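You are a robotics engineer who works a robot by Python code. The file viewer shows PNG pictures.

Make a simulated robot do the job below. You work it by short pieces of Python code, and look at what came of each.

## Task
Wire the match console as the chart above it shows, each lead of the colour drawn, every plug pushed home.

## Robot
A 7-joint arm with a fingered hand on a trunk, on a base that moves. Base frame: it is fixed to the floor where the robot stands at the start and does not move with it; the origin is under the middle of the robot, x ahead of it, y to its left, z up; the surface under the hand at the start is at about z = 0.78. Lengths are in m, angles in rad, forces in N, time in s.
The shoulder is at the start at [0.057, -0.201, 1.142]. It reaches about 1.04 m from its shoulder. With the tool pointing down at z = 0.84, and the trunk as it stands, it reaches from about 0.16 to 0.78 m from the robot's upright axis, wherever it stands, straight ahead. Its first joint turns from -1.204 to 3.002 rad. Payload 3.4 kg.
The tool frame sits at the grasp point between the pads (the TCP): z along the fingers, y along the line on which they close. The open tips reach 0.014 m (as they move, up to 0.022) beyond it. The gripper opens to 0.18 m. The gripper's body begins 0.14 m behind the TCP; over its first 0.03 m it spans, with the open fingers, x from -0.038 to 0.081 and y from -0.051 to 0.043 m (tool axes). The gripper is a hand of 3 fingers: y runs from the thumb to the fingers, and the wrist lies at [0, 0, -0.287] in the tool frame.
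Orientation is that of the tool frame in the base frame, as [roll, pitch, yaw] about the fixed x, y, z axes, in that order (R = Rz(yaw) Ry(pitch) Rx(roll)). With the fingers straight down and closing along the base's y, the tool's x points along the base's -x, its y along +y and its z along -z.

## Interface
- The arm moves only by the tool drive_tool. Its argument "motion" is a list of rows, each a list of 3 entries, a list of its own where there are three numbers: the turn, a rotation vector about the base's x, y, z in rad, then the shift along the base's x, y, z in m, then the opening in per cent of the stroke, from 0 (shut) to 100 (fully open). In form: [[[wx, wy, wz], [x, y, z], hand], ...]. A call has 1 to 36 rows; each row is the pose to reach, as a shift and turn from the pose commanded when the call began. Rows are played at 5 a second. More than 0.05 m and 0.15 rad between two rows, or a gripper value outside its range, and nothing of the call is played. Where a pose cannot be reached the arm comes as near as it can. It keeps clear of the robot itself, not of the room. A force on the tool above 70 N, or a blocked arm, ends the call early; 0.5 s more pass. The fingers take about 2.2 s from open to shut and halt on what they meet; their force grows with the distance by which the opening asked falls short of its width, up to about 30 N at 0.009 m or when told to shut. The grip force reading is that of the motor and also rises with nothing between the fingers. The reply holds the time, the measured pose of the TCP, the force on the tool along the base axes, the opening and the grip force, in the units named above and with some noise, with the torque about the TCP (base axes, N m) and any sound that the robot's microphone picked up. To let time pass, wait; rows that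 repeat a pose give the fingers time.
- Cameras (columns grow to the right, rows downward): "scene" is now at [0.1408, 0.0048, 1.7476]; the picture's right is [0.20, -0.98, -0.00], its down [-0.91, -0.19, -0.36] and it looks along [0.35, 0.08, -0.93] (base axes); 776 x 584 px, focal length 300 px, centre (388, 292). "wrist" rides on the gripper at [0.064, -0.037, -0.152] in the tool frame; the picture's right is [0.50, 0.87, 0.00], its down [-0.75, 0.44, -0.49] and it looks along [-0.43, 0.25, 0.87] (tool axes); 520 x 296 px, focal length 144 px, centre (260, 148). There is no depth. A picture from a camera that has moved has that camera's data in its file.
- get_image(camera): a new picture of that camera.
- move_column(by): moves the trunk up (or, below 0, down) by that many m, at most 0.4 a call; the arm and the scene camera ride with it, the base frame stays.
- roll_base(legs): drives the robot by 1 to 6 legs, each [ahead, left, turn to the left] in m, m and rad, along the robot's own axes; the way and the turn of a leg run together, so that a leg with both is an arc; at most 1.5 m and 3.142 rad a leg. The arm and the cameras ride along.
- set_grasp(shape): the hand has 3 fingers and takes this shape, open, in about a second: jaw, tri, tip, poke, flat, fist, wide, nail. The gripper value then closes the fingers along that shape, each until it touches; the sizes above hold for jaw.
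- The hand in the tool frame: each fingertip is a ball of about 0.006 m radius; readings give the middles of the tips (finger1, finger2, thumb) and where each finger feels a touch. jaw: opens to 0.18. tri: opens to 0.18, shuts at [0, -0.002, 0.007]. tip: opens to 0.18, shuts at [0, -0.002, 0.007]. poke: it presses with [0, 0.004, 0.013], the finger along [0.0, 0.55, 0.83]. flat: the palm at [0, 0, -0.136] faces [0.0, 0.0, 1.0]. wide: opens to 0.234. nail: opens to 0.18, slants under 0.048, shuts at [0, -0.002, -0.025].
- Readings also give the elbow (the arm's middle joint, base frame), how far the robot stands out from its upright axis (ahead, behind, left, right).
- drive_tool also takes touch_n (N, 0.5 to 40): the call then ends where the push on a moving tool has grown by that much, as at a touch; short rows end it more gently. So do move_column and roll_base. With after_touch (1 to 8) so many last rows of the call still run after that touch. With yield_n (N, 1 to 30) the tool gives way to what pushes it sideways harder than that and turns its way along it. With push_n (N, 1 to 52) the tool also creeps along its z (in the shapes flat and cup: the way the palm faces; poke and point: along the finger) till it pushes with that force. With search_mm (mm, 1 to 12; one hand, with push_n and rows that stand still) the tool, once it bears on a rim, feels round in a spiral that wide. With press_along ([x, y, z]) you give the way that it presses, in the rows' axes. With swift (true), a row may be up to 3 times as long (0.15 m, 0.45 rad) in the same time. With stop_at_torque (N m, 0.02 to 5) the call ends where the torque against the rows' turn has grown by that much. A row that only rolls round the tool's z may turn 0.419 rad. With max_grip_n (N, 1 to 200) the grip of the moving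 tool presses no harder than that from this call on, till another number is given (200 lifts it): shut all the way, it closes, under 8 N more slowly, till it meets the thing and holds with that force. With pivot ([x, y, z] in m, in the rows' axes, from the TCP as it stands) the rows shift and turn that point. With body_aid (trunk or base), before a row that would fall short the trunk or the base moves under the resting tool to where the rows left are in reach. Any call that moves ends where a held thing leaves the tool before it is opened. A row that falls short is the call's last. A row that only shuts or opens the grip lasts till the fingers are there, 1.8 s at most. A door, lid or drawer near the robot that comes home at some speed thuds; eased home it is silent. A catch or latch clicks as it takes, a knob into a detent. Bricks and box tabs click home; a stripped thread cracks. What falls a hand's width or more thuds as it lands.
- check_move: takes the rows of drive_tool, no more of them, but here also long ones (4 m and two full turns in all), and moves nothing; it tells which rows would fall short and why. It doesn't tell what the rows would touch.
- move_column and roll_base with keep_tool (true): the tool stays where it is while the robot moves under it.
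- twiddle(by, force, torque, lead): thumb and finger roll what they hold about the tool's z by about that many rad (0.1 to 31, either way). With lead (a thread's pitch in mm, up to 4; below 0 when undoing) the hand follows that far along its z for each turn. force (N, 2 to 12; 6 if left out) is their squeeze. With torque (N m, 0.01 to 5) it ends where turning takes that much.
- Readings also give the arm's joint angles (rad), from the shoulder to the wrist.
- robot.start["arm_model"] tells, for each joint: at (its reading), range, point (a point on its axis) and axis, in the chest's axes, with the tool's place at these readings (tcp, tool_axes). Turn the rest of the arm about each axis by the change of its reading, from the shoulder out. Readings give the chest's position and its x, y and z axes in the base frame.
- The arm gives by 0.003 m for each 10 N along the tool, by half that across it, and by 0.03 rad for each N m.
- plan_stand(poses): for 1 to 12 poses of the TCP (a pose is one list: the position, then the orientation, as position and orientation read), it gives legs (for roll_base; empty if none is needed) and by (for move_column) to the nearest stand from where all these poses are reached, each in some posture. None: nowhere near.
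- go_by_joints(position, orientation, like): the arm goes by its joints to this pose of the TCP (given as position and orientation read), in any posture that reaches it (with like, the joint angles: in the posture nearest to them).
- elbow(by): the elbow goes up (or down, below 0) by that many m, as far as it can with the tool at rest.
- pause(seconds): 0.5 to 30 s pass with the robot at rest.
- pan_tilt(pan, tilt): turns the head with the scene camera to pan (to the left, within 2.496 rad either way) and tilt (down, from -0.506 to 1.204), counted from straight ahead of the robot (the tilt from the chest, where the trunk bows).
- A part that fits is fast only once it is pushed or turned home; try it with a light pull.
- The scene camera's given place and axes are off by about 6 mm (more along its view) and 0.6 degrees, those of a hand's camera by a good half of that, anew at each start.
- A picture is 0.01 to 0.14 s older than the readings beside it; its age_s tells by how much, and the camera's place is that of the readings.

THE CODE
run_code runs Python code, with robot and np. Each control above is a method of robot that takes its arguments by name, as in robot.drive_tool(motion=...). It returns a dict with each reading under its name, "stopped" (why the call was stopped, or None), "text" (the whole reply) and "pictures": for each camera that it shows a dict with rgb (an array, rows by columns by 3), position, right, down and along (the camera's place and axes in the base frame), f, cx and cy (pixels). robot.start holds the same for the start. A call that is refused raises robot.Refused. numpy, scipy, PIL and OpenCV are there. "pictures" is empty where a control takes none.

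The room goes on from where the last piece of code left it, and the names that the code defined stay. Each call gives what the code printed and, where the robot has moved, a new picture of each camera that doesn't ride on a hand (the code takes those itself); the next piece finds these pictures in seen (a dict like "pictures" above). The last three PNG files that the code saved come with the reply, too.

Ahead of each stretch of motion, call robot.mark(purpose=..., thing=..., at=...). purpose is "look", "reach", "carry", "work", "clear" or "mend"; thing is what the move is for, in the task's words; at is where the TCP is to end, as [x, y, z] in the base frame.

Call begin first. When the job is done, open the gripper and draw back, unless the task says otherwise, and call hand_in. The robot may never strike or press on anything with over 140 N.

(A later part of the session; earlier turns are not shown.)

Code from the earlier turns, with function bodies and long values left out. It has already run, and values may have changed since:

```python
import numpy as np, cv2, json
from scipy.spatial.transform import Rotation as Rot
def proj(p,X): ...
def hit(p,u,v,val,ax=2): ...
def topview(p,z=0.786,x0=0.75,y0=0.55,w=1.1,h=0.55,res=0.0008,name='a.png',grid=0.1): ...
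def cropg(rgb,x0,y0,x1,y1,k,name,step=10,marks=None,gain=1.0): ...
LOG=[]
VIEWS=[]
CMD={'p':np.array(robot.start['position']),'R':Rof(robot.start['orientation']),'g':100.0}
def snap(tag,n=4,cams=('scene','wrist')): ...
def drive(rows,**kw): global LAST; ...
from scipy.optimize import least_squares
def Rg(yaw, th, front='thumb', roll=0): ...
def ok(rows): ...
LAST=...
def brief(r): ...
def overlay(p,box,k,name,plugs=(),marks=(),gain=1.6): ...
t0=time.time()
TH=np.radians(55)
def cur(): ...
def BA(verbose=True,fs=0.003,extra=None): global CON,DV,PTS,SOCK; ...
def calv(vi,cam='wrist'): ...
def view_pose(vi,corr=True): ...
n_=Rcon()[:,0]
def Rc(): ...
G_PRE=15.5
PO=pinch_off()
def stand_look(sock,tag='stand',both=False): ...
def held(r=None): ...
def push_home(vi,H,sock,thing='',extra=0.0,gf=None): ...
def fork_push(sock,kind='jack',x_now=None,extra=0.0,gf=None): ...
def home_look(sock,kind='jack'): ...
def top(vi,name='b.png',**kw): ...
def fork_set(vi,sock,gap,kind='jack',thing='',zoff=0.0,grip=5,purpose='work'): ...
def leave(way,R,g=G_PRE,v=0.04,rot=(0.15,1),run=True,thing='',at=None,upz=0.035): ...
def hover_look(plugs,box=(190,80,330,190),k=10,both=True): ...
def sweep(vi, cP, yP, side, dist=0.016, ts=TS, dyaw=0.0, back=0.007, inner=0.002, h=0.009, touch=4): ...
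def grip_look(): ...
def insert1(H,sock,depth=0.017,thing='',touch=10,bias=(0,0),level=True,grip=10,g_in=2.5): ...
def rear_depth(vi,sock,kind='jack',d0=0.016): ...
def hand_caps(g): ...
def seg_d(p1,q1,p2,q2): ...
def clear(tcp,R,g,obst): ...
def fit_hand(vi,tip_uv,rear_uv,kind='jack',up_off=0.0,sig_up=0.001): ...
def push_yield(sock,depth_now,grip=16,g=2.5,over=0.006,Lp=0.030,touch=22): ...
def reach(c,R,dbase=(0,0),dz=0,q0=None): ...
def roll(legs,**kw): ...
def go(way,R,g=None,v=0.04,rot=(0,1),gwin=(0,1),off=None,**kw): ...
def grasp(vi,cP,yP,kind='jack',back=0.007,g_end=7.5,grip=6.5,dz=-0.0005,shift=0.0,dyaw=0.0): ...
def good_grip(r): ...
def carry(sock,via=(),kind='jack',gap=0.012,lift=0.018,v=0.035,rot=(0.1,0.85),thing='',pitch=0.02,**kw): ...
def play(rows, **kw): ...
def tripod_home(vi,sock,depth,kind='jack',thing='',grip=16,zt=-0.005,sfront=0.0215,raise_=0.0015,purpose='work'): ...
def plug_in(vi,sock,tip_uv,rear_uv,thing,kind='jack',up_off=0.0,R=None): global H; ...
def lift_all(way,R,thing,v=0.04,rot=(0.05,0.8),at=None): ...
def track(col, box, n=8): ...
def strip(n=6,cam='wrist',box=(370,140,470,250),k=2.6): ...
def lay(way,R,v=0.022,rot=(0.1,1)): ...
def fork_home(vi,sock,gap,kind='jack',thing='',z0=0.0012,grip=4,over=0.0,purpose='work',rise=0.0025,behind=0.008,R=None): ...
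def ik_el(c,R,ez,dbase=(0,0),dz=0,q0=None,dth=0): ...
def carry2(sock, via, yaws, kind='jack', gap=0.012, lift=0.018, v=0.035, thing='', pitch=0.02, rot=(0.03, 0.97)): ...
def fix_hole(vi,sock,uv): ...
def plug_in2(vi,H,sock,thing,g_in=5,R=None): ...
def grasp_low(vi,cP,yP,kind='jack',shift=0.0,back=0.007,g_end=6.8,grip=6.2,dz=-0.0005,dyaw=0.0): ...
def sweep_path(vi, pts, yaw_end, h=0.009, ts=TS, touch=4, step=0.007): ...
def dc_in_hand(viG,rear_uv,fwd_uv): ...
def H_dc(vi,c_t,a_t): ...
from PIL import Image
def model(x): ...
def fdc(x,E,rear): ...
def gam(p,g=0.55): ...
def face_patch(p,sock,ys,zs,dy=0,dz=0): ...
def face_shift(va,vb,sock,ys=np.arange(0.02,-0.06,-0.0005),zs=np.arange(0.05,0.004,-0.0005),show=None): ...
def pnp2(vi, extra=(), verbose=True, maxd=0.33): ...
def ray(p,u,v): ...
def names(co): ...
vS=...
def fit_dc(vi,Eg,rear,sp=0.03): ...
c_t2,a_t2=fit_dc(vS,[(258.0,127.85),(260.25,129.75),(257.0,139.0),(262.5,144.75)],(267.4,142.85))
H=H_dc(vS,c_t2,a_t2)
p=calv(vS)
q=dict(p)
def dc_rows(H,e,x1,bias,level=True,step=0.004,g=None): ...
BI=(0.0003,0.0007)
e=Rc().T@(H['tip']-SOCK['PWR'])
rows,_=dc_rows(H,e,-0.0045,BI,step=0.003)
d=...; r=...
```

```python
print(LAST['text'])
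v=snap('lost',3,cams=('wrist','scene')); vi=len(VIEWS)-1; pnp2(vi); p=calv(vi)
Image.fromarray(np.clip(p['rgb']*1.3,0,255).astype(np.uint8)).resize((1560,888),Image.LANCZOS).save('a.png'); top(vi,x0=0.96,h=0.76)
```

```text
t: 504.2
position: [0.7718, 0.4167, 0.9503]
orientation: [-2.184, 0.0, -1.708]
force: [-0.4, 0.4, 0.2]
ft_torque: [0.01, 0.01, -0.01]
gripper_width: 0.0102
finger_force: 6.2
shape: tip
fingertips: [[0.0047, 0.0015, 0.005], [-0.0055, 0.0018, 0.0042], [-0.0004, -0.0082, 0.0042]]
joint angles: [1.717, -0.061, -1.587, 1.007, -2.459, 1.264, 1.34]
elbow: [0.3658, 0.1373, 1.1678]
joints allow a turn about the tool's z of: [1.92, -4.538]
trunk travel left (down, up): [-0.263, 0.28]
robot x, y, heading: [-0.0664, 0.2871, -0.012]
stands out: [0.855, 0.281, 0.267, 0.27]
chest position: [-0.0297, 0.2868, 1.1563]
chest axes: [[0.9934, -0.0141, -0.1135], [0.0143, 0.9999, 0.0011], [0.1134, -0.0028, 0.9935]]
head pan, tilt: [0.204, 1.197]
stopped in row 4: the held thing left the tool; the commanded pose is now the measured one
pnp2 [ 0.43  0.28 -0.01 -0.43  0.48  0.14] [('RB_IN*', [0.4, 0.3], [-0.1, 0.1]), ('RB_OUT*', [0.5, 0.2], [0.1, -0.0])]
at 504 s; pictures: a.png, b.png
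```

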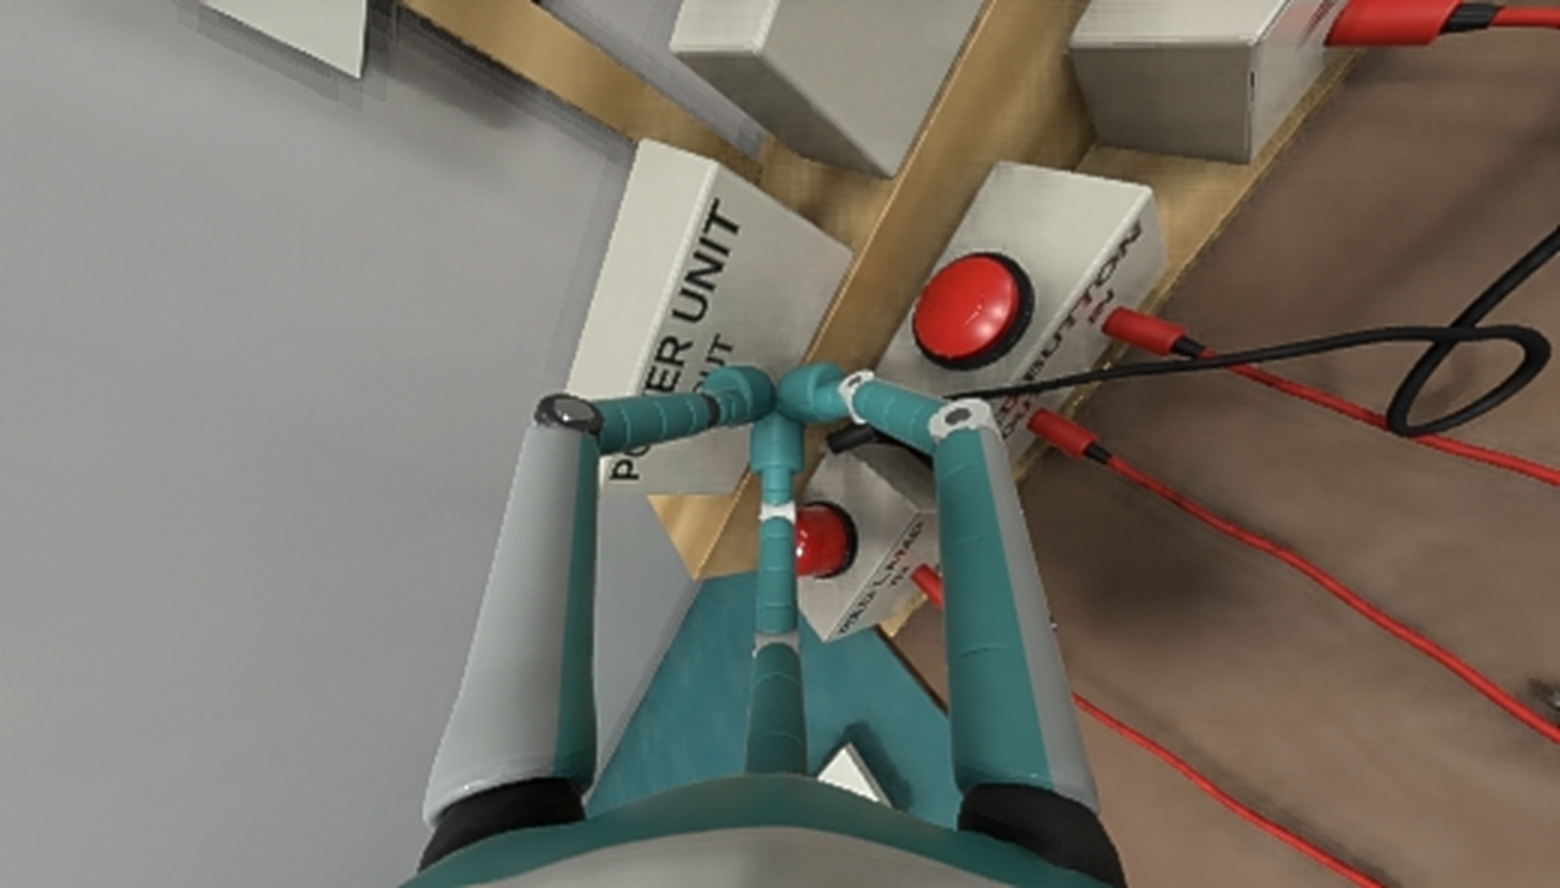

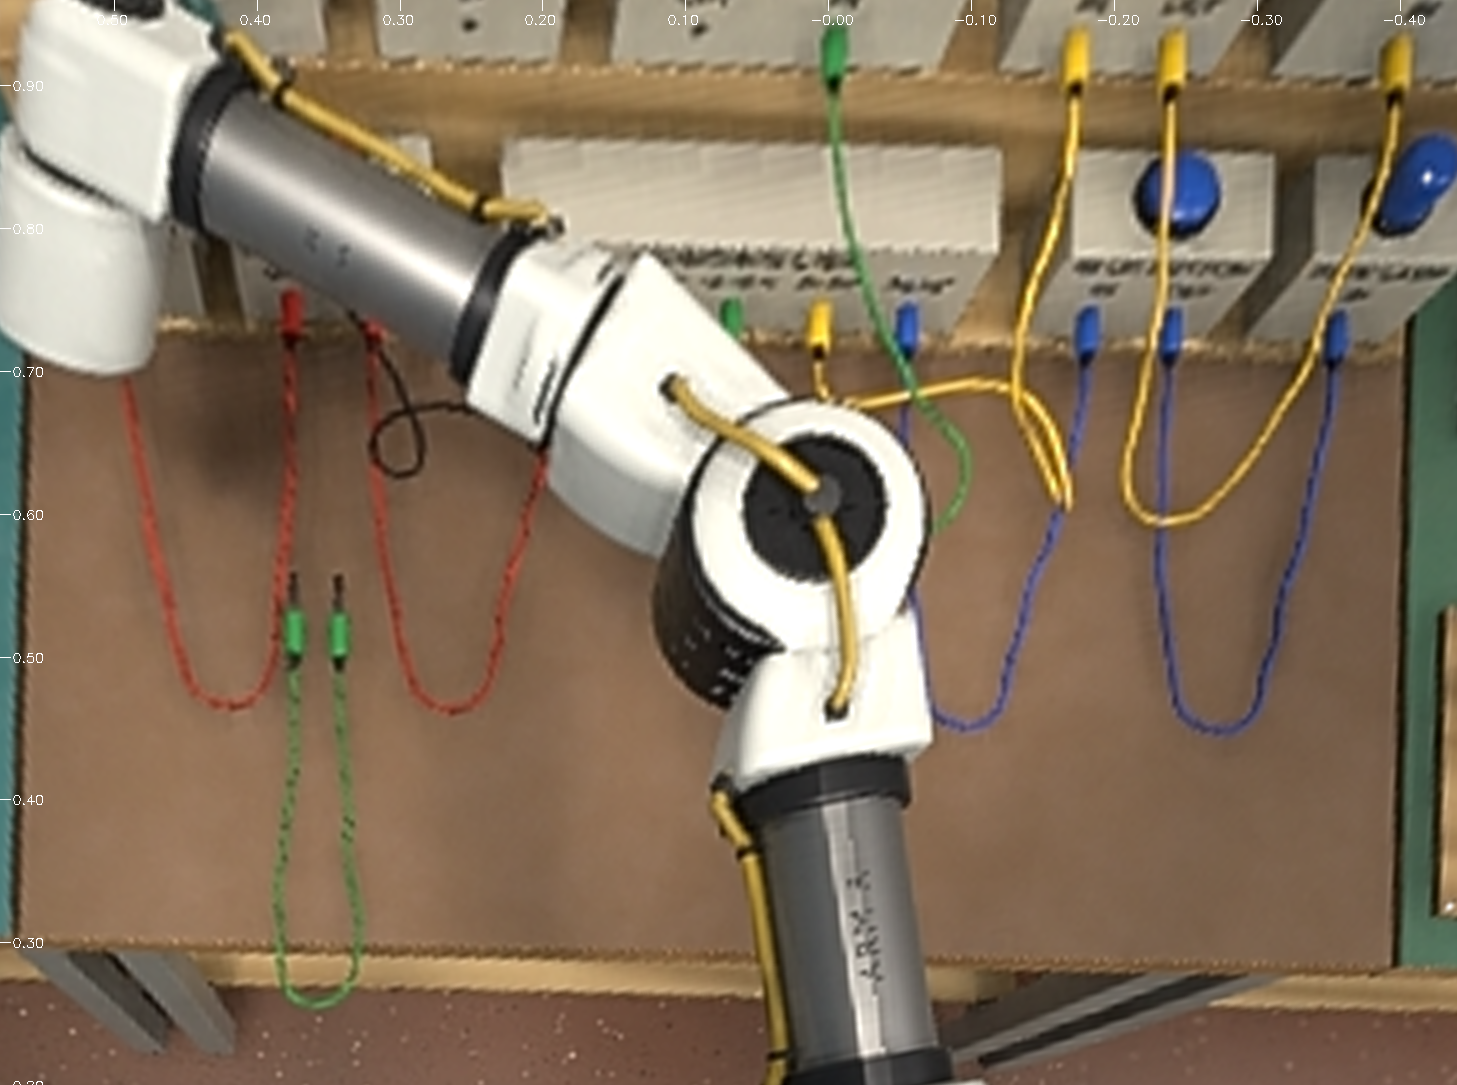

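```python
q=dict(p); q['rgb']=gam(p,0.7); cropg(q['rgb'],255,105,375,185,11,'a.png',gain=1.0,step=5)
# box corners of the red button box and lamp box, from the stand view by the front plane
pS=calv(vS)
def onface(q,uv,s): 
    d=ray(q,*uv); return Rc().T@(q['position']+d*((SOCK[s]-q['position'])@n_)/(d@n_)-SOCK[s])
cropg(gam(pS,0.7),255,40,405,215,7,'b.png',gain=1.0,step=10)
print(onface(pS,(385.5,68.5),'RB_IN'),onface(pS,(298.3,167.3),'RL'),onface(pS,(270,203.5),'RL'))
```

```text
[ 0.     -0.0348  0.0573] [-0.     -0.0505  0.0566] [0.     0.0471 0.0434]
at 504 s; pictures: a.png, b.png
```

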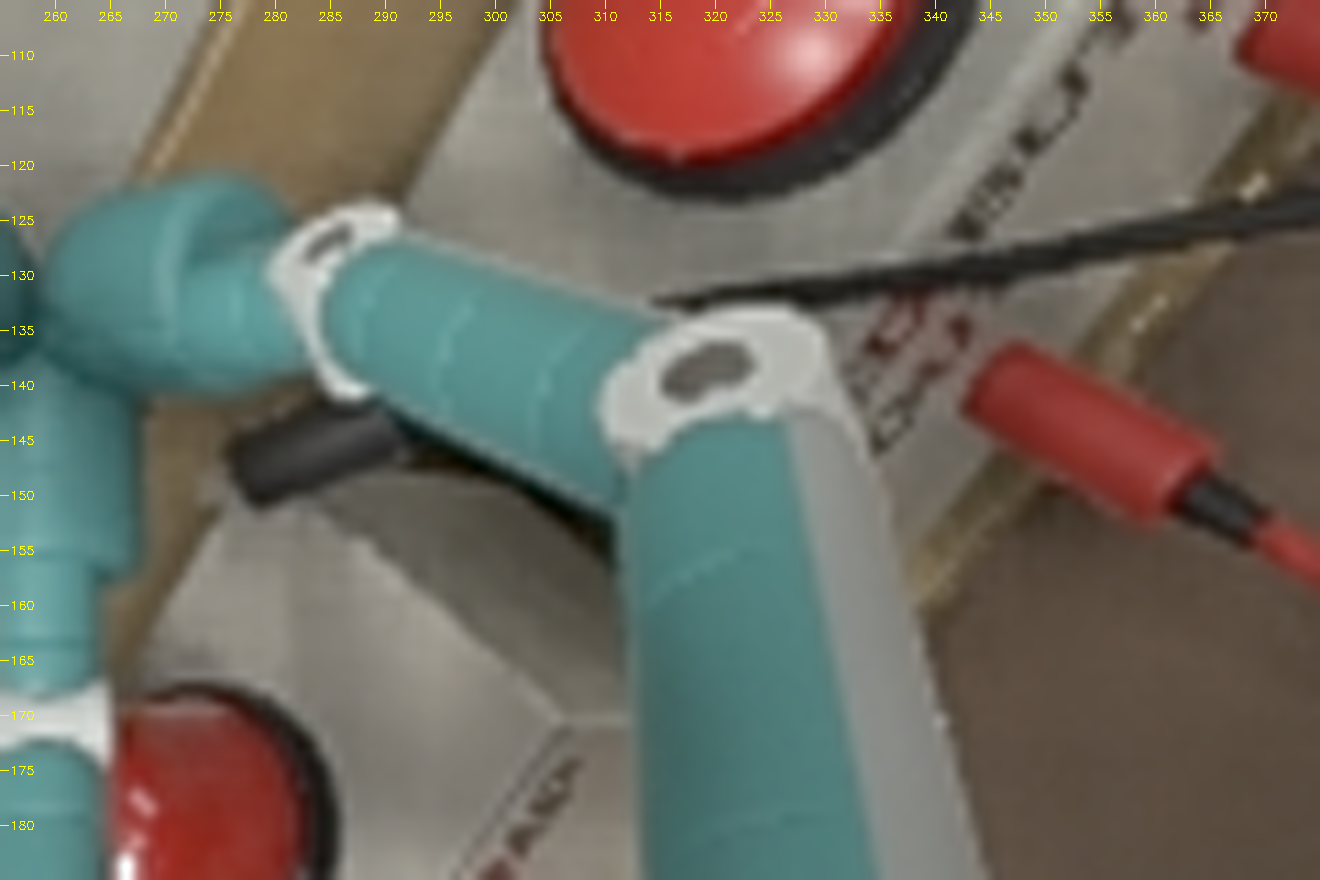

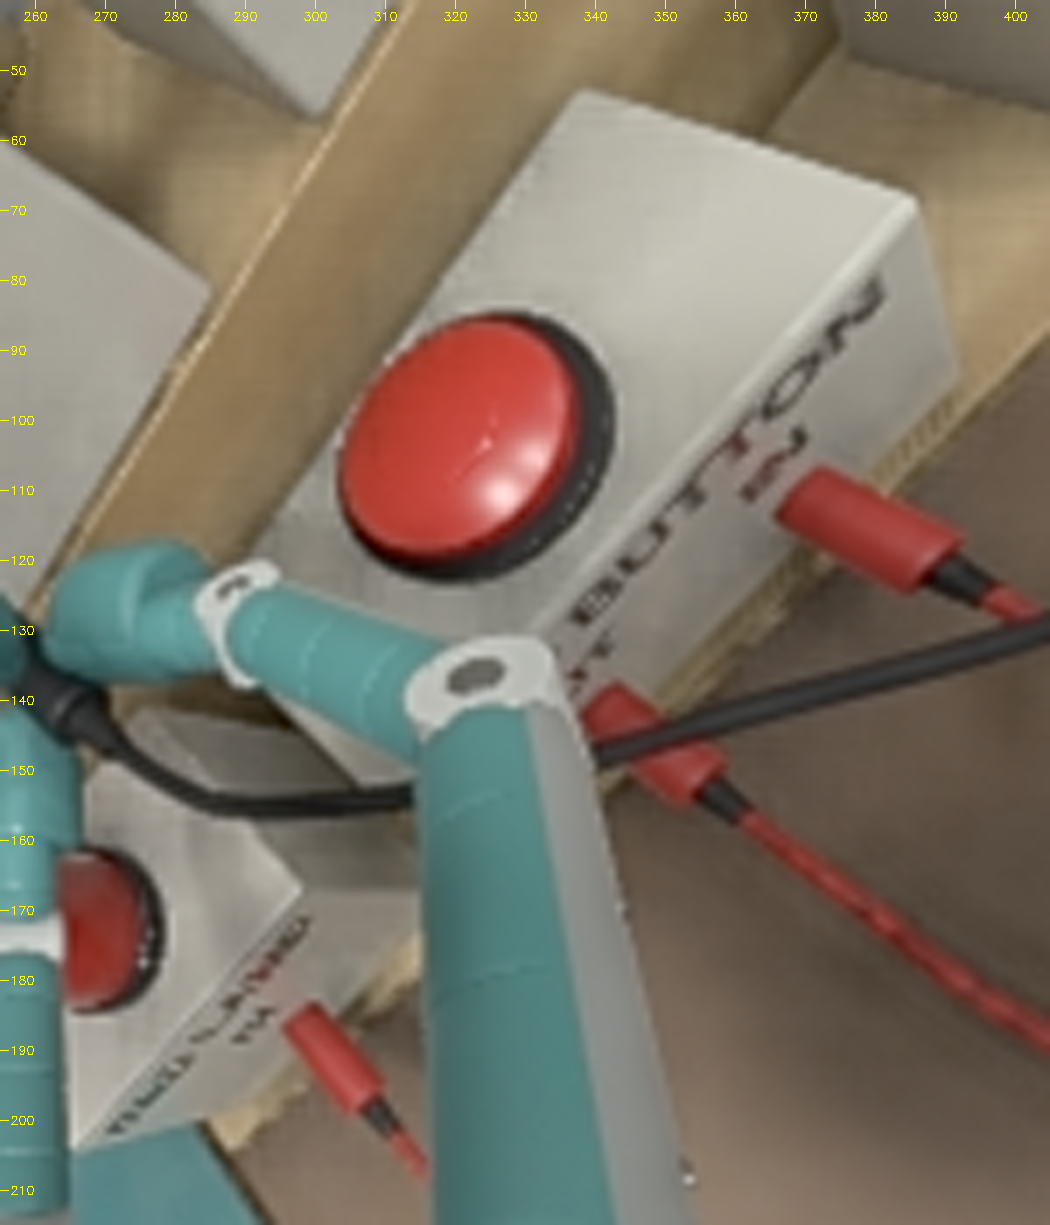

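```python
ZB=0.8738
for uv in [(277.3,147.8),(290,143.5),(316,133),(336,130.5),(360,126)]: print(uv,np.round(hit(p,*uv,ZB+0.006),4),np.round(hit(p,*uv,ZB+0.002),4))
pS=calv(vS)
for nm,uv in [('RB back right',(338,52.5)),('RB front right',(385.5,68.5)),('RB left edge',(306,152)),('RB left edge',(296,141)),('RB back edge',(292,122)),('RL back right',(274.5,142)),('RL front right',(298.3,167.3)),('button base L',(321,123)),('button base R',(330,85)),('button base F',(342,105)),('lamp base F',(278.5,175)),('lamp base R',(268,161))]: print(nm,np.round(hit(pS,*uv,ZB),4))
q=dict(p); q['rgb']=gam(p,0.7); topview(q,name='a.png',z=ZB+0.004,x0=0.84,y0=0.54,w=0.28,h=0.2,res=0.0002)
```

```text
(277.3, 147.8) [0.7934 0.4361 0.8798] [0.7963 0.4376 0.8758]
(290, 143.5) [0.7762 0.4169 0.8798] [0.7787 0.418  0.8758]
(316, 133) [0.7489 0.383  0.8798] [0.7508 0.3834 0.8758]
(336, 130.5) [0.7282 0.3681 0.8798] [0.7297 0.3682 0.8758]
(360, 126) [0.7088 0.352  0.8798] [0.7099 0.3517 0.8758]
RB back right [0.7938 0.2822 0.8738]
RB front right [0.7298 0.2837 0.8738]
RB left edge [0.7389 0.4102 0.8738]
RB left edge [0.7634 0.4086 0.8738]
RB back edge [0.7907 0.3903 0.8738]
RL back right [0.7972 0.437  0.8738]
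RL front right [0.7327 0.4357 0.8738]
button base L [0.7491 0.3657 0.8738]
button base R [0.7738 0.3199 0.8738]
button base F [0.7419 0.3339 0.8738]
lamp base F [0.7506 0.4722 0.8738]
lamp base R [0.7849 0.472  0.8738]
at 504 s; pictures: a.png
```

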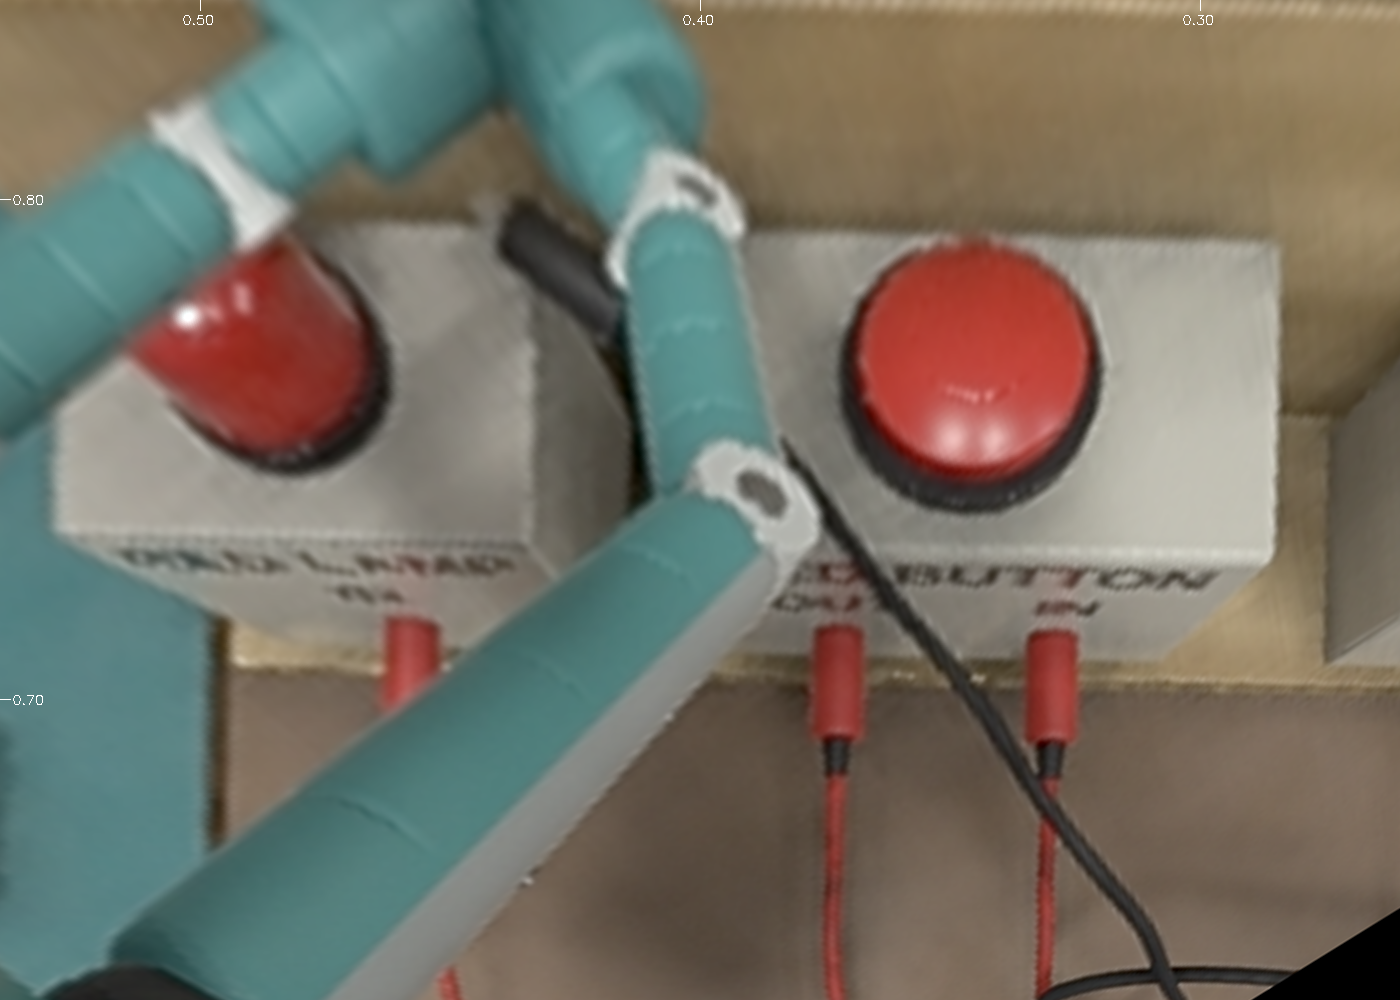

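```python
dn=np.array([0,np.sin(TH),np.cos(TH)]); fwd_=np.array([0,-np.cos(TH),np.sin(TH)]); mg=None; prev=False
for rows,kw,rr in LOG:
    mg=kw.get('max_grip_n',mg); t=rr.get('touch'); f=np.array(rr['fingertips'])
    h=t is not None and t[0] is not None and t[1] is not None and rows[-1][2]>1
    if h:
        if not prev: t0=rr['t']; print('--')
        tt=np.array(t[:2]); th=t[2]
        print('%.1f +%.1f g%.1f mg%s ff%.1f span%.1f drop%.1f thumb-h%.1f %s z%.3f %s'%(rr['t'],rr['t']-t0,rows[-1][2],mg,rr['finger_force'],(f[0,0]-f[1,0])*1e3,np.mean((tt-f[:2])@dn)*1e3,(f[:2].mean(0)-f[2])@dn*1e3,'T' if th is not None else '-',rr['position'][2],(rr['stopped'] or '')[18:40]))
    prev=h
```

```text
--
18.9 +0.0 g21.0 mgNone ff0.1 span44.6 drop6.2 thumb-h30.4 - z0.800 the force on the tool 
21.0 +2.1 g6.5 mgNone ff22.8 span17.3 drop4.3 thumb-h2.8 T z0.798 
--
24.5 +0.0 g11.0 mg6 ff0.1 span28.6 drop7.3 thumb-h19.1 - z0.797 
25.8 +1.3 g7.5 mg6 ff5.5 span22.3 drop-0.3 thumb-h10.8 T z0.797 
28.0 +3.5 g7.5 mg6 ff4.8 span22.9 drop-0.7 thumb-h12.9 - z0.823 
29.3 +4.8 g7.5 mg6 ff5.8 span21.9 drop-0.4 thumb-h11.4 T z0.825 
30.8 +6.3 g7.5 mg6 ff6.0 span22.7 drop-0.8 thumb-h11.9 T z0.826 the held thing left th
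32.6 +8.1 g4.0 mg10 ff9.8 span22.9 drop-0.3 thumb-h8.9 T z0.825 the force on the tool 
34.5 +10.0 g2.0 mg14 ff14.1 span20.5 drop0.7 thumb-h6.9 T z0.826 
--
38.0 +0.0 g3.7 mg4 ff3.8 span17.0 drop0.4 thumb-h11.3 T z0.827 
39.1 +1.1 g3.7 mg4 ff4.3 span17.1 drop-0.0 thumb-h10.9 T z0.827 
40.0 +2.0 g3.7 mg4 ff3.5 span15.9 drop-0.6 thumb-h11.1 T z0.826 
40.7 +2.7 g3.7 mg4 ff4.3 span16.9 drop0.2 thumb-h11.3 T z0.826 
--
45.5 +0.0 g5.0 mg7 ff7.3 span22.1 drop-0.2 thumb-h10.7 T z0.797 
47.9 +2.4 g5.0 mg7 ff6.0 span22.1 drop-0.1 thumb-h10.1 T z0.825 
50.7 +5.2 g5.0 mg7 ff7.1 span22.5 drop-0.3 thumb-h12.0 T z0.825  the force on the tool
54.3 +8.8 g3.7 mg4 ff0.0 span17.7 drop1.2 thumb-h12.9 - z0.826 the held thing left th
56.1 +10.6 g3.7 mg4 ff0.1 span22.8 drop0.1 thumb-h12.3 - z0.827 
--
71.8 +0.0 g5.0 mg7 ff7.1 span23.4 drop0.6 thumb-h11.2 T z0.798 
74.3 +2.5 g5.0 mg7 ff6.8 span22.5 drop0.2 thumb-h9.4 T z0.824 
76.7 +4.9 g2.5 mg10 ff10.1 span23.0 drop-0.6 thumb-h9.8 T z0.824 
--
89.5 +0.0 g5.0 mg7 ff6.9 span22.9 drop-0.4 thumb-h8.9 T z0.799 
--
104.0 +0.0 g6.8 mg7 ff7.0 span23.8 drop-2.4 thumb-h14.7 T z0.823 
109.1 +5.1 g6.8 mg11 ff10.3 span21.3 drop-1.7 thumb-h14.8 T z0.908 
111.2 +7.2 g6.8 mg11 ff10.3 span21.5 drop-1.1 thumb-h14.8 T z0.953 
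113.8 +9.8 g6.8 mg9 ff9.4 span21.5 drop-2.8 thumb-h14.9 T z0.947 
116.7 +12.7 g6.8 mg9 ff9.1 span21.4 drop-2.1 thumb-h14.3 T z0.950 
118.6 +14.6 g2.5 mg16 ff15.7 span20.5 drop-2.0 thumb-h13.1 T z0.948 
119.1 +15.1 g2.5 mg16 ff16.2 span20.5 drop-1.5 thumb-h13.1 T z0.950 
--
127.8 +0.0 g7.5 mg6.5 ff6.2 span21.5 drop0.4 thumb-h10.4 T z0.795 
131.8 +4.0 g7.5 mg6.5 ff3.4 span23.9 drop0.2 thumb-h10.9 T z0.824 
133.6 +5.8 g5.0 mg8 ff8.3 span21.8 drop0.4 thumb-h10.8 T z0.827 the held thing left th
135.0 +7.2 g5.0 mg8 ff8.2 span22.7 drop-0.3 thumb-h10.3 T z0.826 
137.2 +9.4 g3.0 mg16 ff12.8 span22.1 drop-0.0 thumb-h12.4 T z0.823 
--
151.1 +0.0 g6.8 mg6.2 ff6.5 span22.5 drop0.7 thumb-h12.2 T z0.796 
154.5 +3.4 g6.8 mg6.2 ff6.3 span22.5 drop0.8 thumb-h12.2 T z0.950 
157.5 +6.4 g5.0 mg8 ff8.6 span22.8 drop-0.2 thumb-h11.9 T z0.948 
--
176.7 +0.0 g6.8 mg6.2 ff6.2 span23.2 drop0.6 thumb-h11.2 T z0.798 
181.6 +4.9 g6.8 mg6.2 ff6.6 span23.2 drop0.1 thumb-h11.2 T z1.425 
201.1 +24.4 g6.8 mg6.2 ff6.5 span22.5 drop0.2 thumb-h10.7 T z1.178 
206.3 +29.6 g6.8 mg6.2 ff6.0 span22.9 drop0.3 thumb-h10.6 T z0.825 
208.4 +31.7 g5.0 mg8 ff7.7 span22.2 drop-0.8 thumb-h10.0 T z0.825 
--
227.9 +0.0 g6.8 mg6.2 ff6.2 span22.4 drop0.2 thumb-h11.6 - z0.798 
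233.1 +5.2 g6.8 mg6.2 ff6.6 span22.3 drop0.9 thumb-h11.1 - z0.822 
235.3 +7.4 g5.0 mg8 ff8.0 span21.9 drop1.1 thumb-h10.1 T z0.824 
--
252.2 +0.0 g6.8 mg6.2 ff6.4 span21.8 drop-0.2 thumb-h13.2 - z0.796 
259.8 +7.6 g6.8 mg6.2 ff6.0 span22.2 drop0.0 thumb-h13.1 T z1.442 
272.6 +20.4 g6.8 mg6.2 ff6.5 span22.3 drop-0.5 thumb-h13.0 T z1.175 
280.1 +27.9 g6.8 mg6.2 ff6.4 span22.3 drop-0.2 thumb-h13.0 T z0.825 
282.5 +30.3 g5.0 mg8 ff8.0 span22.7 drop-0.0 thumb-h11.5 T z0.824 
--
291.7 +0.0 g6.8 mg6.2 ff6.3 span24.6 drop-0.5 thumb-h11.3 T z0.795 
293.1 +1.4 g6.8 mg6.2 ff5.9 span23.4 drop0.0 thumb-h11.5 T z0.824 
295.1 +3.4 g5.0 mg8 ff8.3 span23.4 drop-0.2 thumb-h11.0 T z0.825 
--
308.3 +0.0 g6.8 mg6.2 ff6.1 span21.7 drop0.2 thumb-h11.5 - z0.797 
313.3 +5.0 g6.8 mg6.2 ff5.8 span21.7 drop-0.1 thumb-h11.5 T z1.426 
350.3 +42.0 g6.8 mg6.2 ff6.1 span18.7 drop3.4 thumb-h9.4 T z1.178 
354.0 +45.7 g15.5 mg6.2 ff0.0 span33.7 drop6.5 thumb-h24.1 - z0.797 
356.3 +48.0 g6.8 mg6.2 ff6.3 span22.4 drop-0.6 thumb-h10.7 T z0.796 
359.5 +51.2 g6.8 mg6.2 ff6.6 span22.4 drop-0.1 thumb-h10.7 T z0.950 
361.8 +53.5 g5.0 mg8 ff7.9 span22.2 drop-0.1 thumb-h10.8 T z0.952 
--
373.8 +0.0 g6.8 mg6.2 ff5.6 span22.0 drop0.1 thumb-h10.0 T z0.797 
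375.6 +1.8 g6.8 mg6.2 ff0.0 span24.7 drop0.2 thumb-h16.2 - z0.906 the held thing left th
380.7 +6.9 g6.8 mg6.2 ff0.1 span23.6 drop0.9 thumb-h15.1 - z0.947 
381.6 +7.8 g4.5 mg5 ff4.8 span22.3 drop0.2 thumb-h10.6 T z0.948 
384.0 +10.2 g2.7 mg8 ff7.4 span22.8 drop-0.3 thumb-h9.4 T z0.953 
--
400.8 +0.0 g6.5 mg6.2 ff6.3 span23.0 drop-0.1 thumb-h11.9 T z0.797 
403.4 +2.6 g6.5 mg6.2 ff6.1 span23.0 drop-0.1 thumb-h11.9 T z0.823 
405.6 +4.8 g5.0 mg8 ff8.0 span21.3 drop0.1 thumb-h11.7 T z0.825 
--
415.0 +0.0 g6.3 mg6.2 ff6.2 span22.7 drop0.5 thumb-h12.1 T z0.797 
418.9 +3.9 g6.3 mg6.2 ff5.7 span22.5 drop0.4 thumb-h11.9 T z0.826 
421.1 +6.1 g4.5 mg8 ff8.0 span22.1 drop0.3 thumb-h10.9 T z0.825 
--
441.3 +0.0 g5.8 mg6.2 ff6.5 span23.0 drop-0.6 thumb-h10.5 T z0.795 
445.2 +3.9 g5.8 mg6.2 ff6.0 span22.5 drop-0.3 thumb-h11.1 T z0.824 
447.4 +6.1 g4.0 mg8 ff7.9 span20.7 drop0.2 thumb-h11.5 T z0.828 the force on the tool 
448.4 +7.1 g2.0 mg10 ff9.9 span21.0 drop-0.3 thumb-h10.1 T z0.829 
--
469.4 +0.0 g5.8 mg6.2 ff6.6 span22.4 drop0.4 thumb-h11.8 T z0.795 
472.3 +2.9 g5.8 mg6.2 ff6.1 span22.3 drop1.0 thumb-h11.0 T z0.795 
478.3 +8.9 g5.8 mg6.2 ff6.1 span22.9 drop-0.2 thumb-h12.4 T z0.952 
482.6 +13.2 g4.0 mg8 ff7.9 span19.2 drop4.8 thumb-h6.9 - z0.950 the force on the tool 
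485.8 +16.4 g4.0 mg8 ff8.1 span17.7 drop4.3 thumb-h6.8 - z0.813 
487.3 +17.9 g4.0 mg8 ff8.0 span17.7 drop4.6 thumb-h6.8 - z0.803 the force on the tool 
--
494.6 +0.0 g5.8 mg6.2 ff6.6 span22.9 drop-0.2 thumb-h11.3 T z0.797 
498.6 +4.0 g5.8 mg6.2 ff6.2 span22.9 drop0.1 thumb-h11.4 T z0.951
at 504 s; pictures: none, as the robot has not moved
```

```python
vL=vi; pw=calv(vL); ps=calv(vL,'scene')
# dark ridge of the cord in the wrist picture
g_=pw['f32'].mean(-1); W=[]
for u in range(338,470,8):
    v0=np.interp(u,[316,336,360,400,440,470,490],[133,130.5,126,120.5,114,110.5,110.5]); vs=np.arange(int(v0)-4,int(v0)+5); col=pw['f32'][vs,u].max(-1)
    wgt=np.clip(np.percentile(col,75)-col-10,0,None); W.append((u+0.5,(wgt*(vs+0.5)).sum()/wgt.sum()))
Sx=np.array([(0.738,0.333),(0.727,0.325),(0.715,0.316),(0.70,0.305),(0.69,0.299),(0.672,0.292)]); Suv=proj(ps,np.c_[Sx,np.full(len(Sx),0.7867)])
cropg(gam(ps,0.7),400,205,445,255,20,'a.png',gain=1.0,step=5,marks=list(Suv))
Sd=np.vstack([np.linspace(Suv[i],Suv[i+1],30) for i in range(len(Suv)-1)])
for u,v_ in W:
    d=ray(pw,u,v_); ts=np.arange(0.12,0.32,0.0005); X=pw['position']+ts[:,None]*d; q=proj(ps,X); dist=np.linalg.norm(q[:,None]-Sd[None],axis=-1).min(1); j=dist.argmin()
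    print(round(u),round(v_,1),np.round(X[j],4),round(dist[j],2))
```

```text
338 131.0 [0.7646 0.3682 0.7708] 9.39
346 129.7 [0.7548 0.3597 0.7675] 6.68
354 127.5 [0.7455 0.3502 0.7681] 4.45
362 126.3 [0.7293 0.3448 0.793 ] 3.34
370 124.5 [0.7168 0.3397 0.8131] 2.2
378 123.3 [0.7062 0.3362 0.8297] 1.41
386 123.0 [0.6966 0.3344 0.8445] 1.06
394 120.6 [0.6899 0.3309 0.8562] 0.12
402 121.4 [0.6823 0.3308 0.8674] 0.2
410 119.9 [0.6778 0.3273 0.8686] 0.01
418 118.9 [0.6734 0.3245 0.8697] 0.02
426 117.7 [0.6695 0.3212 0.8691] 0.03
434 116.3 [0.6658 0.3177 0.8671] 0.02
442 114.8 [0.6623 0.3143 0.8652] 0.01
450 113.4 [0.659  0.3107 0.863 ] 0.02
458 112.1 [0.6556 0.3082 0.8631] 0.04
466 111.4 [0.6522 0.3065 0.8647] 0.01
at 504 s; pictures: a.png
```

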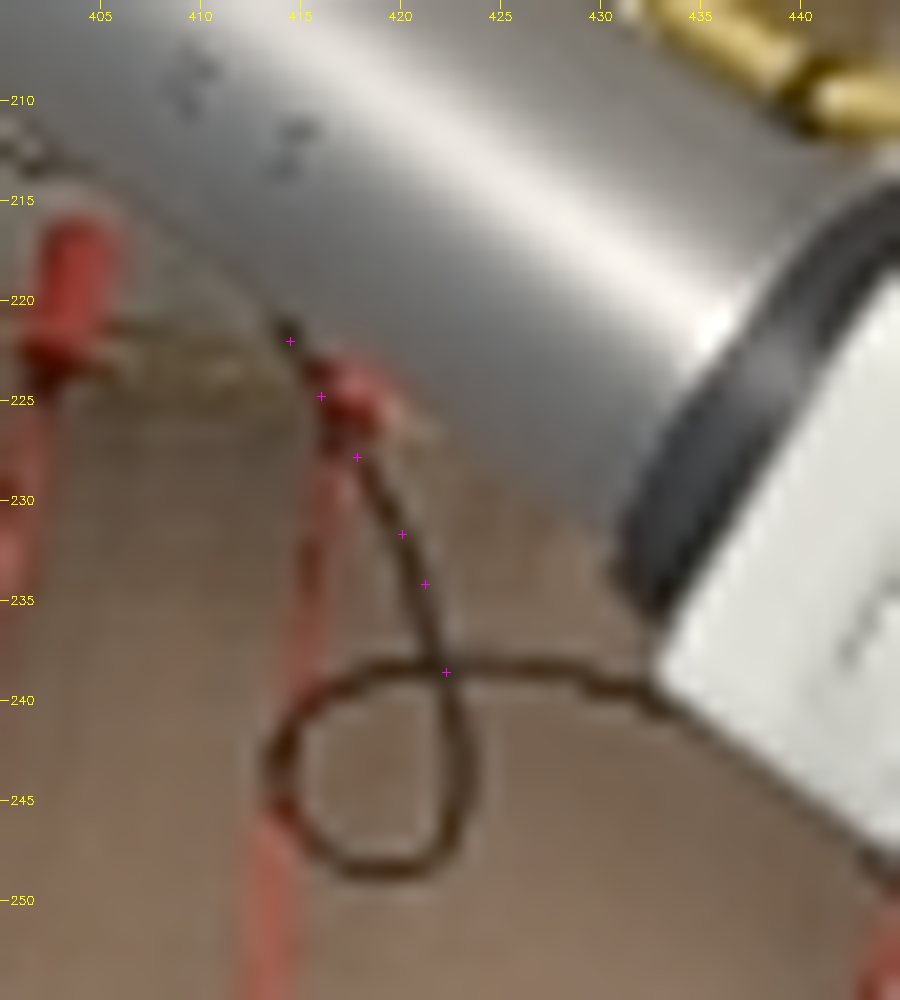

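```python
q=calv(133); pt,Rt=view_pose(133)
def in_plane(uv,n,offs):
    o=Rt.T@(q['position']-pt); d=Rt.T@ray(q,*uv); t=(offs-o@n)/(d@n); return o+t*d-n*offs
nT=np.array([1.,0,0]); nF=np.array([0.5,-0.866,0])
J={'tD':in_plane((229,131),nT,0.007),'tP':in_plane((181,136),nT,0.009),'fD':in_plane((297,122),nF,0.007),'fP':in_plane((331,136),nF,0.009)}
print({k:np.round(v,4).tolist() for k,v in J.items()})
def hand_pts(c,R):
    m=np.array([-1,1,1]); T1=np.array([0.018,0.010,0.0075]); TT=np.array([0,-0.0196,0.0072])
    ch=[[T1,J['fD'],J['fP'],np.array([0.04,0.025,-0.14])],[T1*m,J['fD']*m,J['fP']*m,np.array([-0.04,0.025,-0.14])],[TT,J['tD'],J['tP'],np.array([0,-0.04,-0.14])]]
    out=[]
    for chn in ch:
        out.append(np.vstack([np.linspace(chn[i],chn[i+1],8) for i in range(3)]))
    return [(o-PO)@R.T+c for o in out]
def clear(X):
    Y=(X-SOCK['RB_IN'])@Rc()+[0,0.319,0.817]; x,y,z=Y.T
    def box(lo,hi): return np.linalg.norm(np.maximum(np.maximum(np.array(lo)-Y,Y-np.array(hi)),0),axis=1)
    def cyl(cx,cy,rad,z1): return np.hypot(np.maximum(np.hypot(x-cx,y-cy)-rad,0),np.maximum(z-z1,0))
    return dict(rb=box([0,0.284,0.79],[0.065,0.409,0.874]).min(),rl=box([0,0.4355,0.79],[0.065,0.536,0.874]).min(),button=cyl(0.033,0.346,0.026,0.898).min(),plugs=min(box([-0.04,0.312,0.81],[0,0.326,0.824]).min(),box([-0.04,0.367,0.81],[0,0.381,0.824]).min()))
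for xx,yw in [(0.708,20),(0.704,25),(0.70,30)]:
    s=(xx-0.682)/(0.730-0.682); cc=np.array([xx,0.330+s*0.038,0.868+s*0.008-0.004])
    print(np.round(cc,4),yw,[{k:round(v*1000) for k,v in clear(P).items()} for P in hand_pts(cc,Rg(np.radians(yw),TH))])
# crossing of the curl by both cameras
def tri(p1,uv1,p2,uv2):
    d1=ray(p1,*uv1); d2=ray(p2,*uv2); t=np.linalg.lstsq(np.c_[d1,-d2],p2['position']-p1['position'],rcond=None)[0]; A=p1['position']+t[0]*d1; return A,np.linalg.norm(A-p2['position']-t[1]*d2)
print(tri(pw,(486,110.5),ps,(422.2,238.6)))
```

```text
{'tD': [-0.0, -0.0365, -0.0332], 'tP': [0.0, -0.0616, -0.0753], 'fD': [0.0403, 0.0233, -0.0229], 'fP': [0.0511, 0.0295, -0.073]}
[0.708  0.3506 0.8683] 20 [{'rb': 17, 'rl': 104, 'button': 26, 'plugs': 43}, {'rb': 30, 'rl': 75, 'button': 41, 'plugs': 42}, {'rb': 18, 'rl': 81, 'button': 17, 'plugs': 67}]
[0.704  0.3474 0.8677] 25 [{'rb': 20, 'rl': 107, 'button': 29, 'plugs': 42}, {'rb': 36, 'rl': 81, 'button': 45, 'plugs': 42}, {'rb': 20, 'rl': 84, 'button': 20, 'plugs': 67}]
[0.7    0.3442 0.867 ] 30 [{'rb': 22, 'rl': 110, 'button': 32, 'plugs': 41}, {'rb': 41, 'rl': 87, 'button': 49, 'plugs': 42}, {'rb': 23, 'rl': 86, 'button': 25, 'plugs': 67}]
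(array([0.6423, 0.2931, 0.8343]), np.float64(0.00035634342473427023))
at 504 s; pictures: none, as the robot has not moved
```

```python
Rk=Rg(np.radians(25),TH); ck=np.array([0.704,0.346,0.866]); p0,R0=cur(); c0=p0+R0@PO
robot.mark(purpose='mend',thing='black lead, cord by the fallen plug',at=list(map(float,ck-Rk@PO)))
r=go([c0+[-0.03,-0.008,0],[0.708,0.365,0.925],ck+[-0.003,-0.001,0.026]],Rk,g=G_PRE,v=0.03,rot=(0.15,1),gwin=(0,0.6))
v=snap('cord',4,cams=('wrist',)); vi=len(VIEWS)-1; pnp2(vi); p=calv(vi)
A=np.array([0.730,0.368,0.876]); B=np.array([0.6423,0.2931,0.8343])
cropg(gam(p,0.7),180,70,340,200,8,'a.png',gain=1.0,step=10,marks=[proj(p,A+(B-A)*s) for s in np.linspace(0,1,8)])
Image.fromarray(np.clip(p['rgb']*1.3,0,255).astype(np.uint8)).resize((1560,888),Image.LANCZOS).save('b.png')
```

```text
t 506.5 pos [0.7007, 0.3466, 0.9023] F [0.3, -0.3, 0.0] T [0.01, 0.01, 0.01] w 0.0278 ff 0.1
  tips(tool) [[0.0172, 0.0107, 0.007], [-0.0177, 0.0105, 0.0072], [-0.0003, -0.02, 0.0064]] q [1.689, 0.482, -1.677, 1.592, -2.356, 0.792, 1.03]
pnp2 [ 0.86 -1.6  -1.17  1.08  1.25  0.69] [('PWR', [0.5, -1.5], [0.0, -0.1]), ('RB_OUT*', [0.8, -0.7], [0.1, 0.4]), ('C_RED*', [2.6, -2.5], [-0.0, -0.1])]
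at 506 s; pictures: scene, a.png, b.png
```

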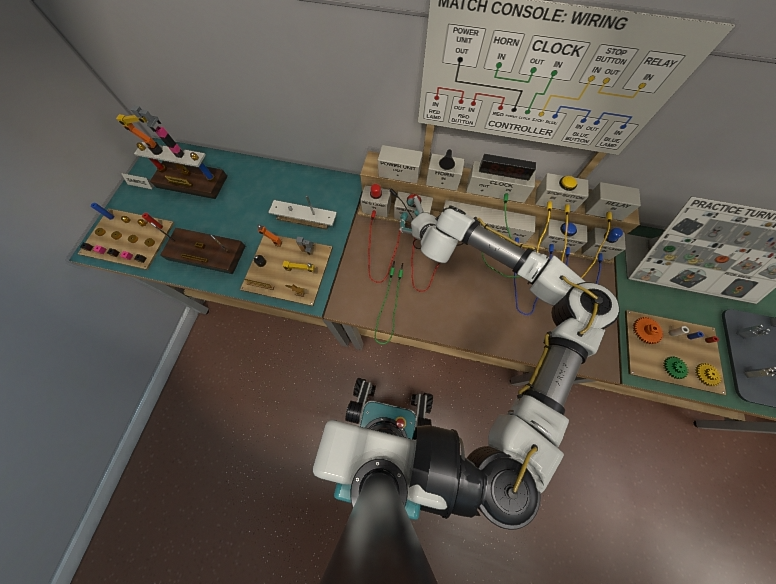

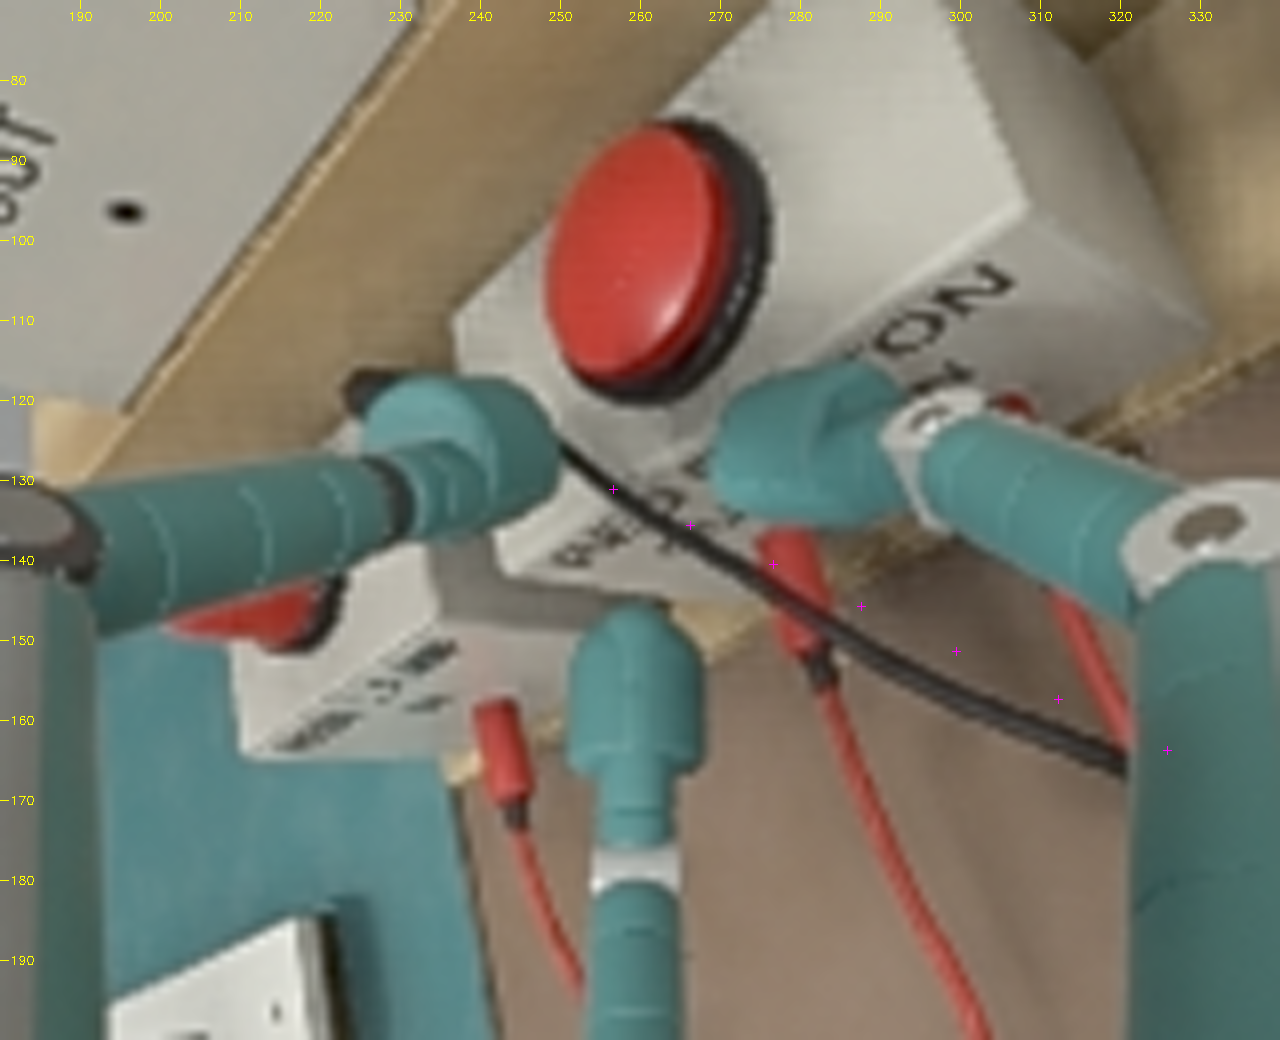

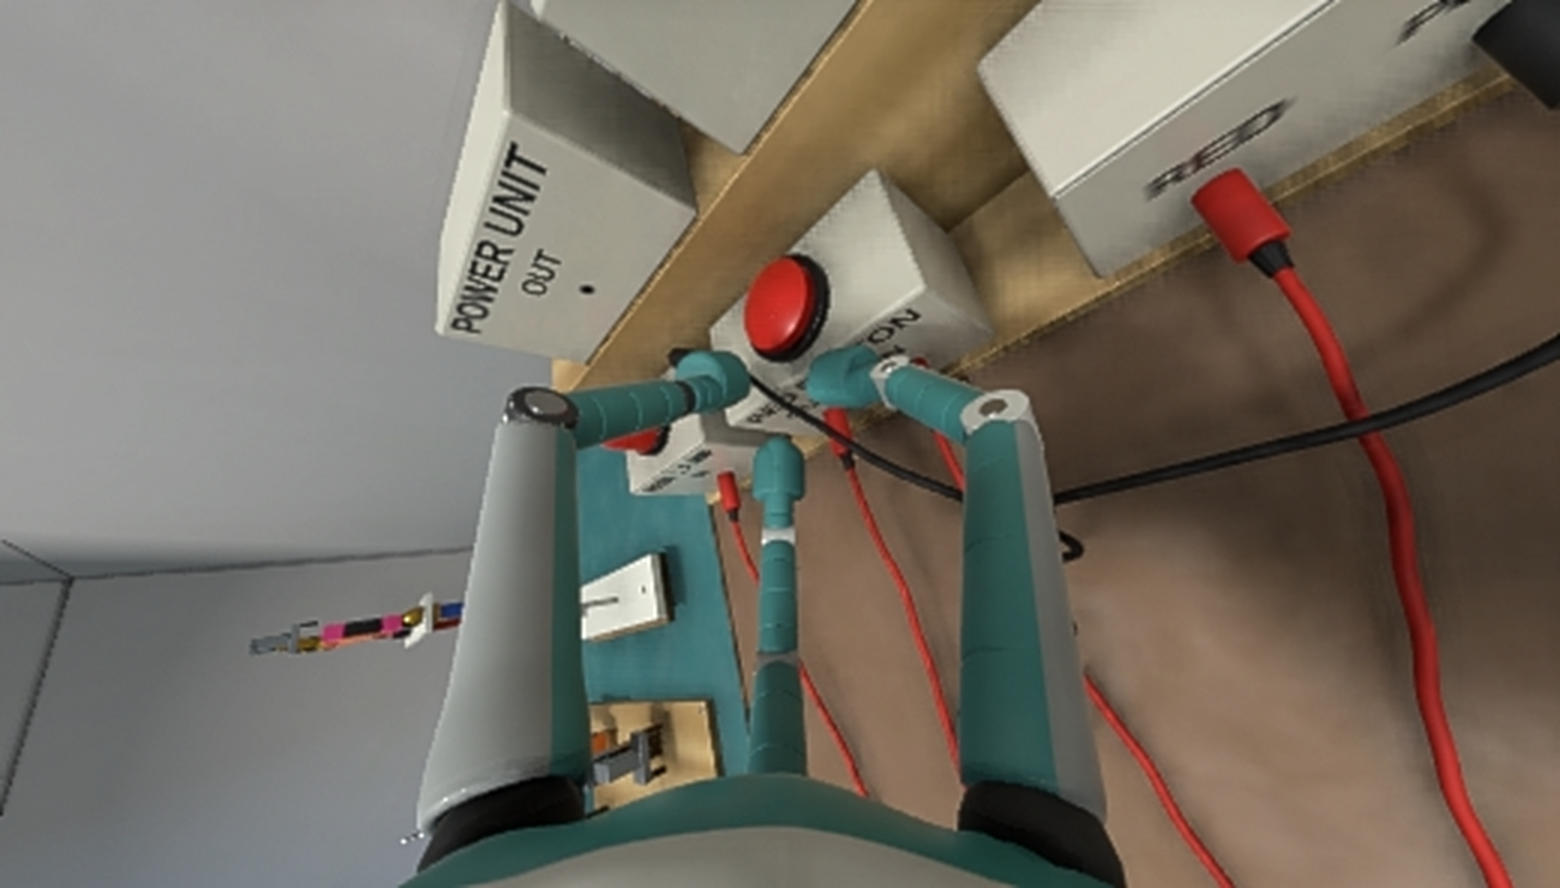

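```python
C2=np.array([(250,126.3),(256.5,131),(266,137.3),(276,143.5),(285,149.5),(295,155),(305,159.5),(315,163.7),(320,165.7)])
Wd=np.array(W); co=np.polyfit(Wd[:,0],Wd[:,1],2); PTS=[]
for uv in C2[1:]:
    d=ray(p,*uv); ts=np.arange(0.13,0.27,0.0002); X=p['position']+ts[:,None]*d; q_=proj(pw,X); er=np.abs(q_[:,1]-np.polyval(co,q_[:,0])); j=er.argmin()
    PTS.append(X[j]); print(uv,np.round(X[j],4),np.round(q_[j]),round(er[j],2), 'sens px/mm',round(abs(er[min(j+10,len(er)-1)]-er[j])/2,2))
PTS=np.array(PTS)
```

```text
[256.5 131. ] [0.7313 0.3695 0.8746] [335. 131.] 0.02 sens px/mm 0.23
[266.  137.3] [0.7132 0.3553 0.8744] [356. 128.] 0.01 sens px/mm 0.29
[276.  143.5] [0.6976 0.3429 0.873 ] [377. 124.] 0.01 sens px/mm 0.34
[285.  149.5] [0.6844 0.3327 0.8727] [398. 121.] 0.01 sens px/mm 0.4
[295. 155.] [0.6732 0.3235 0.8698] [419. 118.] 0.0 sens px/mm 0.43
[305.  159.5] [0.6646 0.3158 0.8648] [438. 116.] 0.04 sens px/mm 0.45
[315.  163.7] [0.6567 0.3085 0.8594] [455. 113.] 0.04 sens px/mm 0.47
[320.  165.7] [0.653  0.3051 0.8566] [464. 112.] 0.01 sens px/mm 0.47
at 506 s; pictures: none, as the robot has not moved
```

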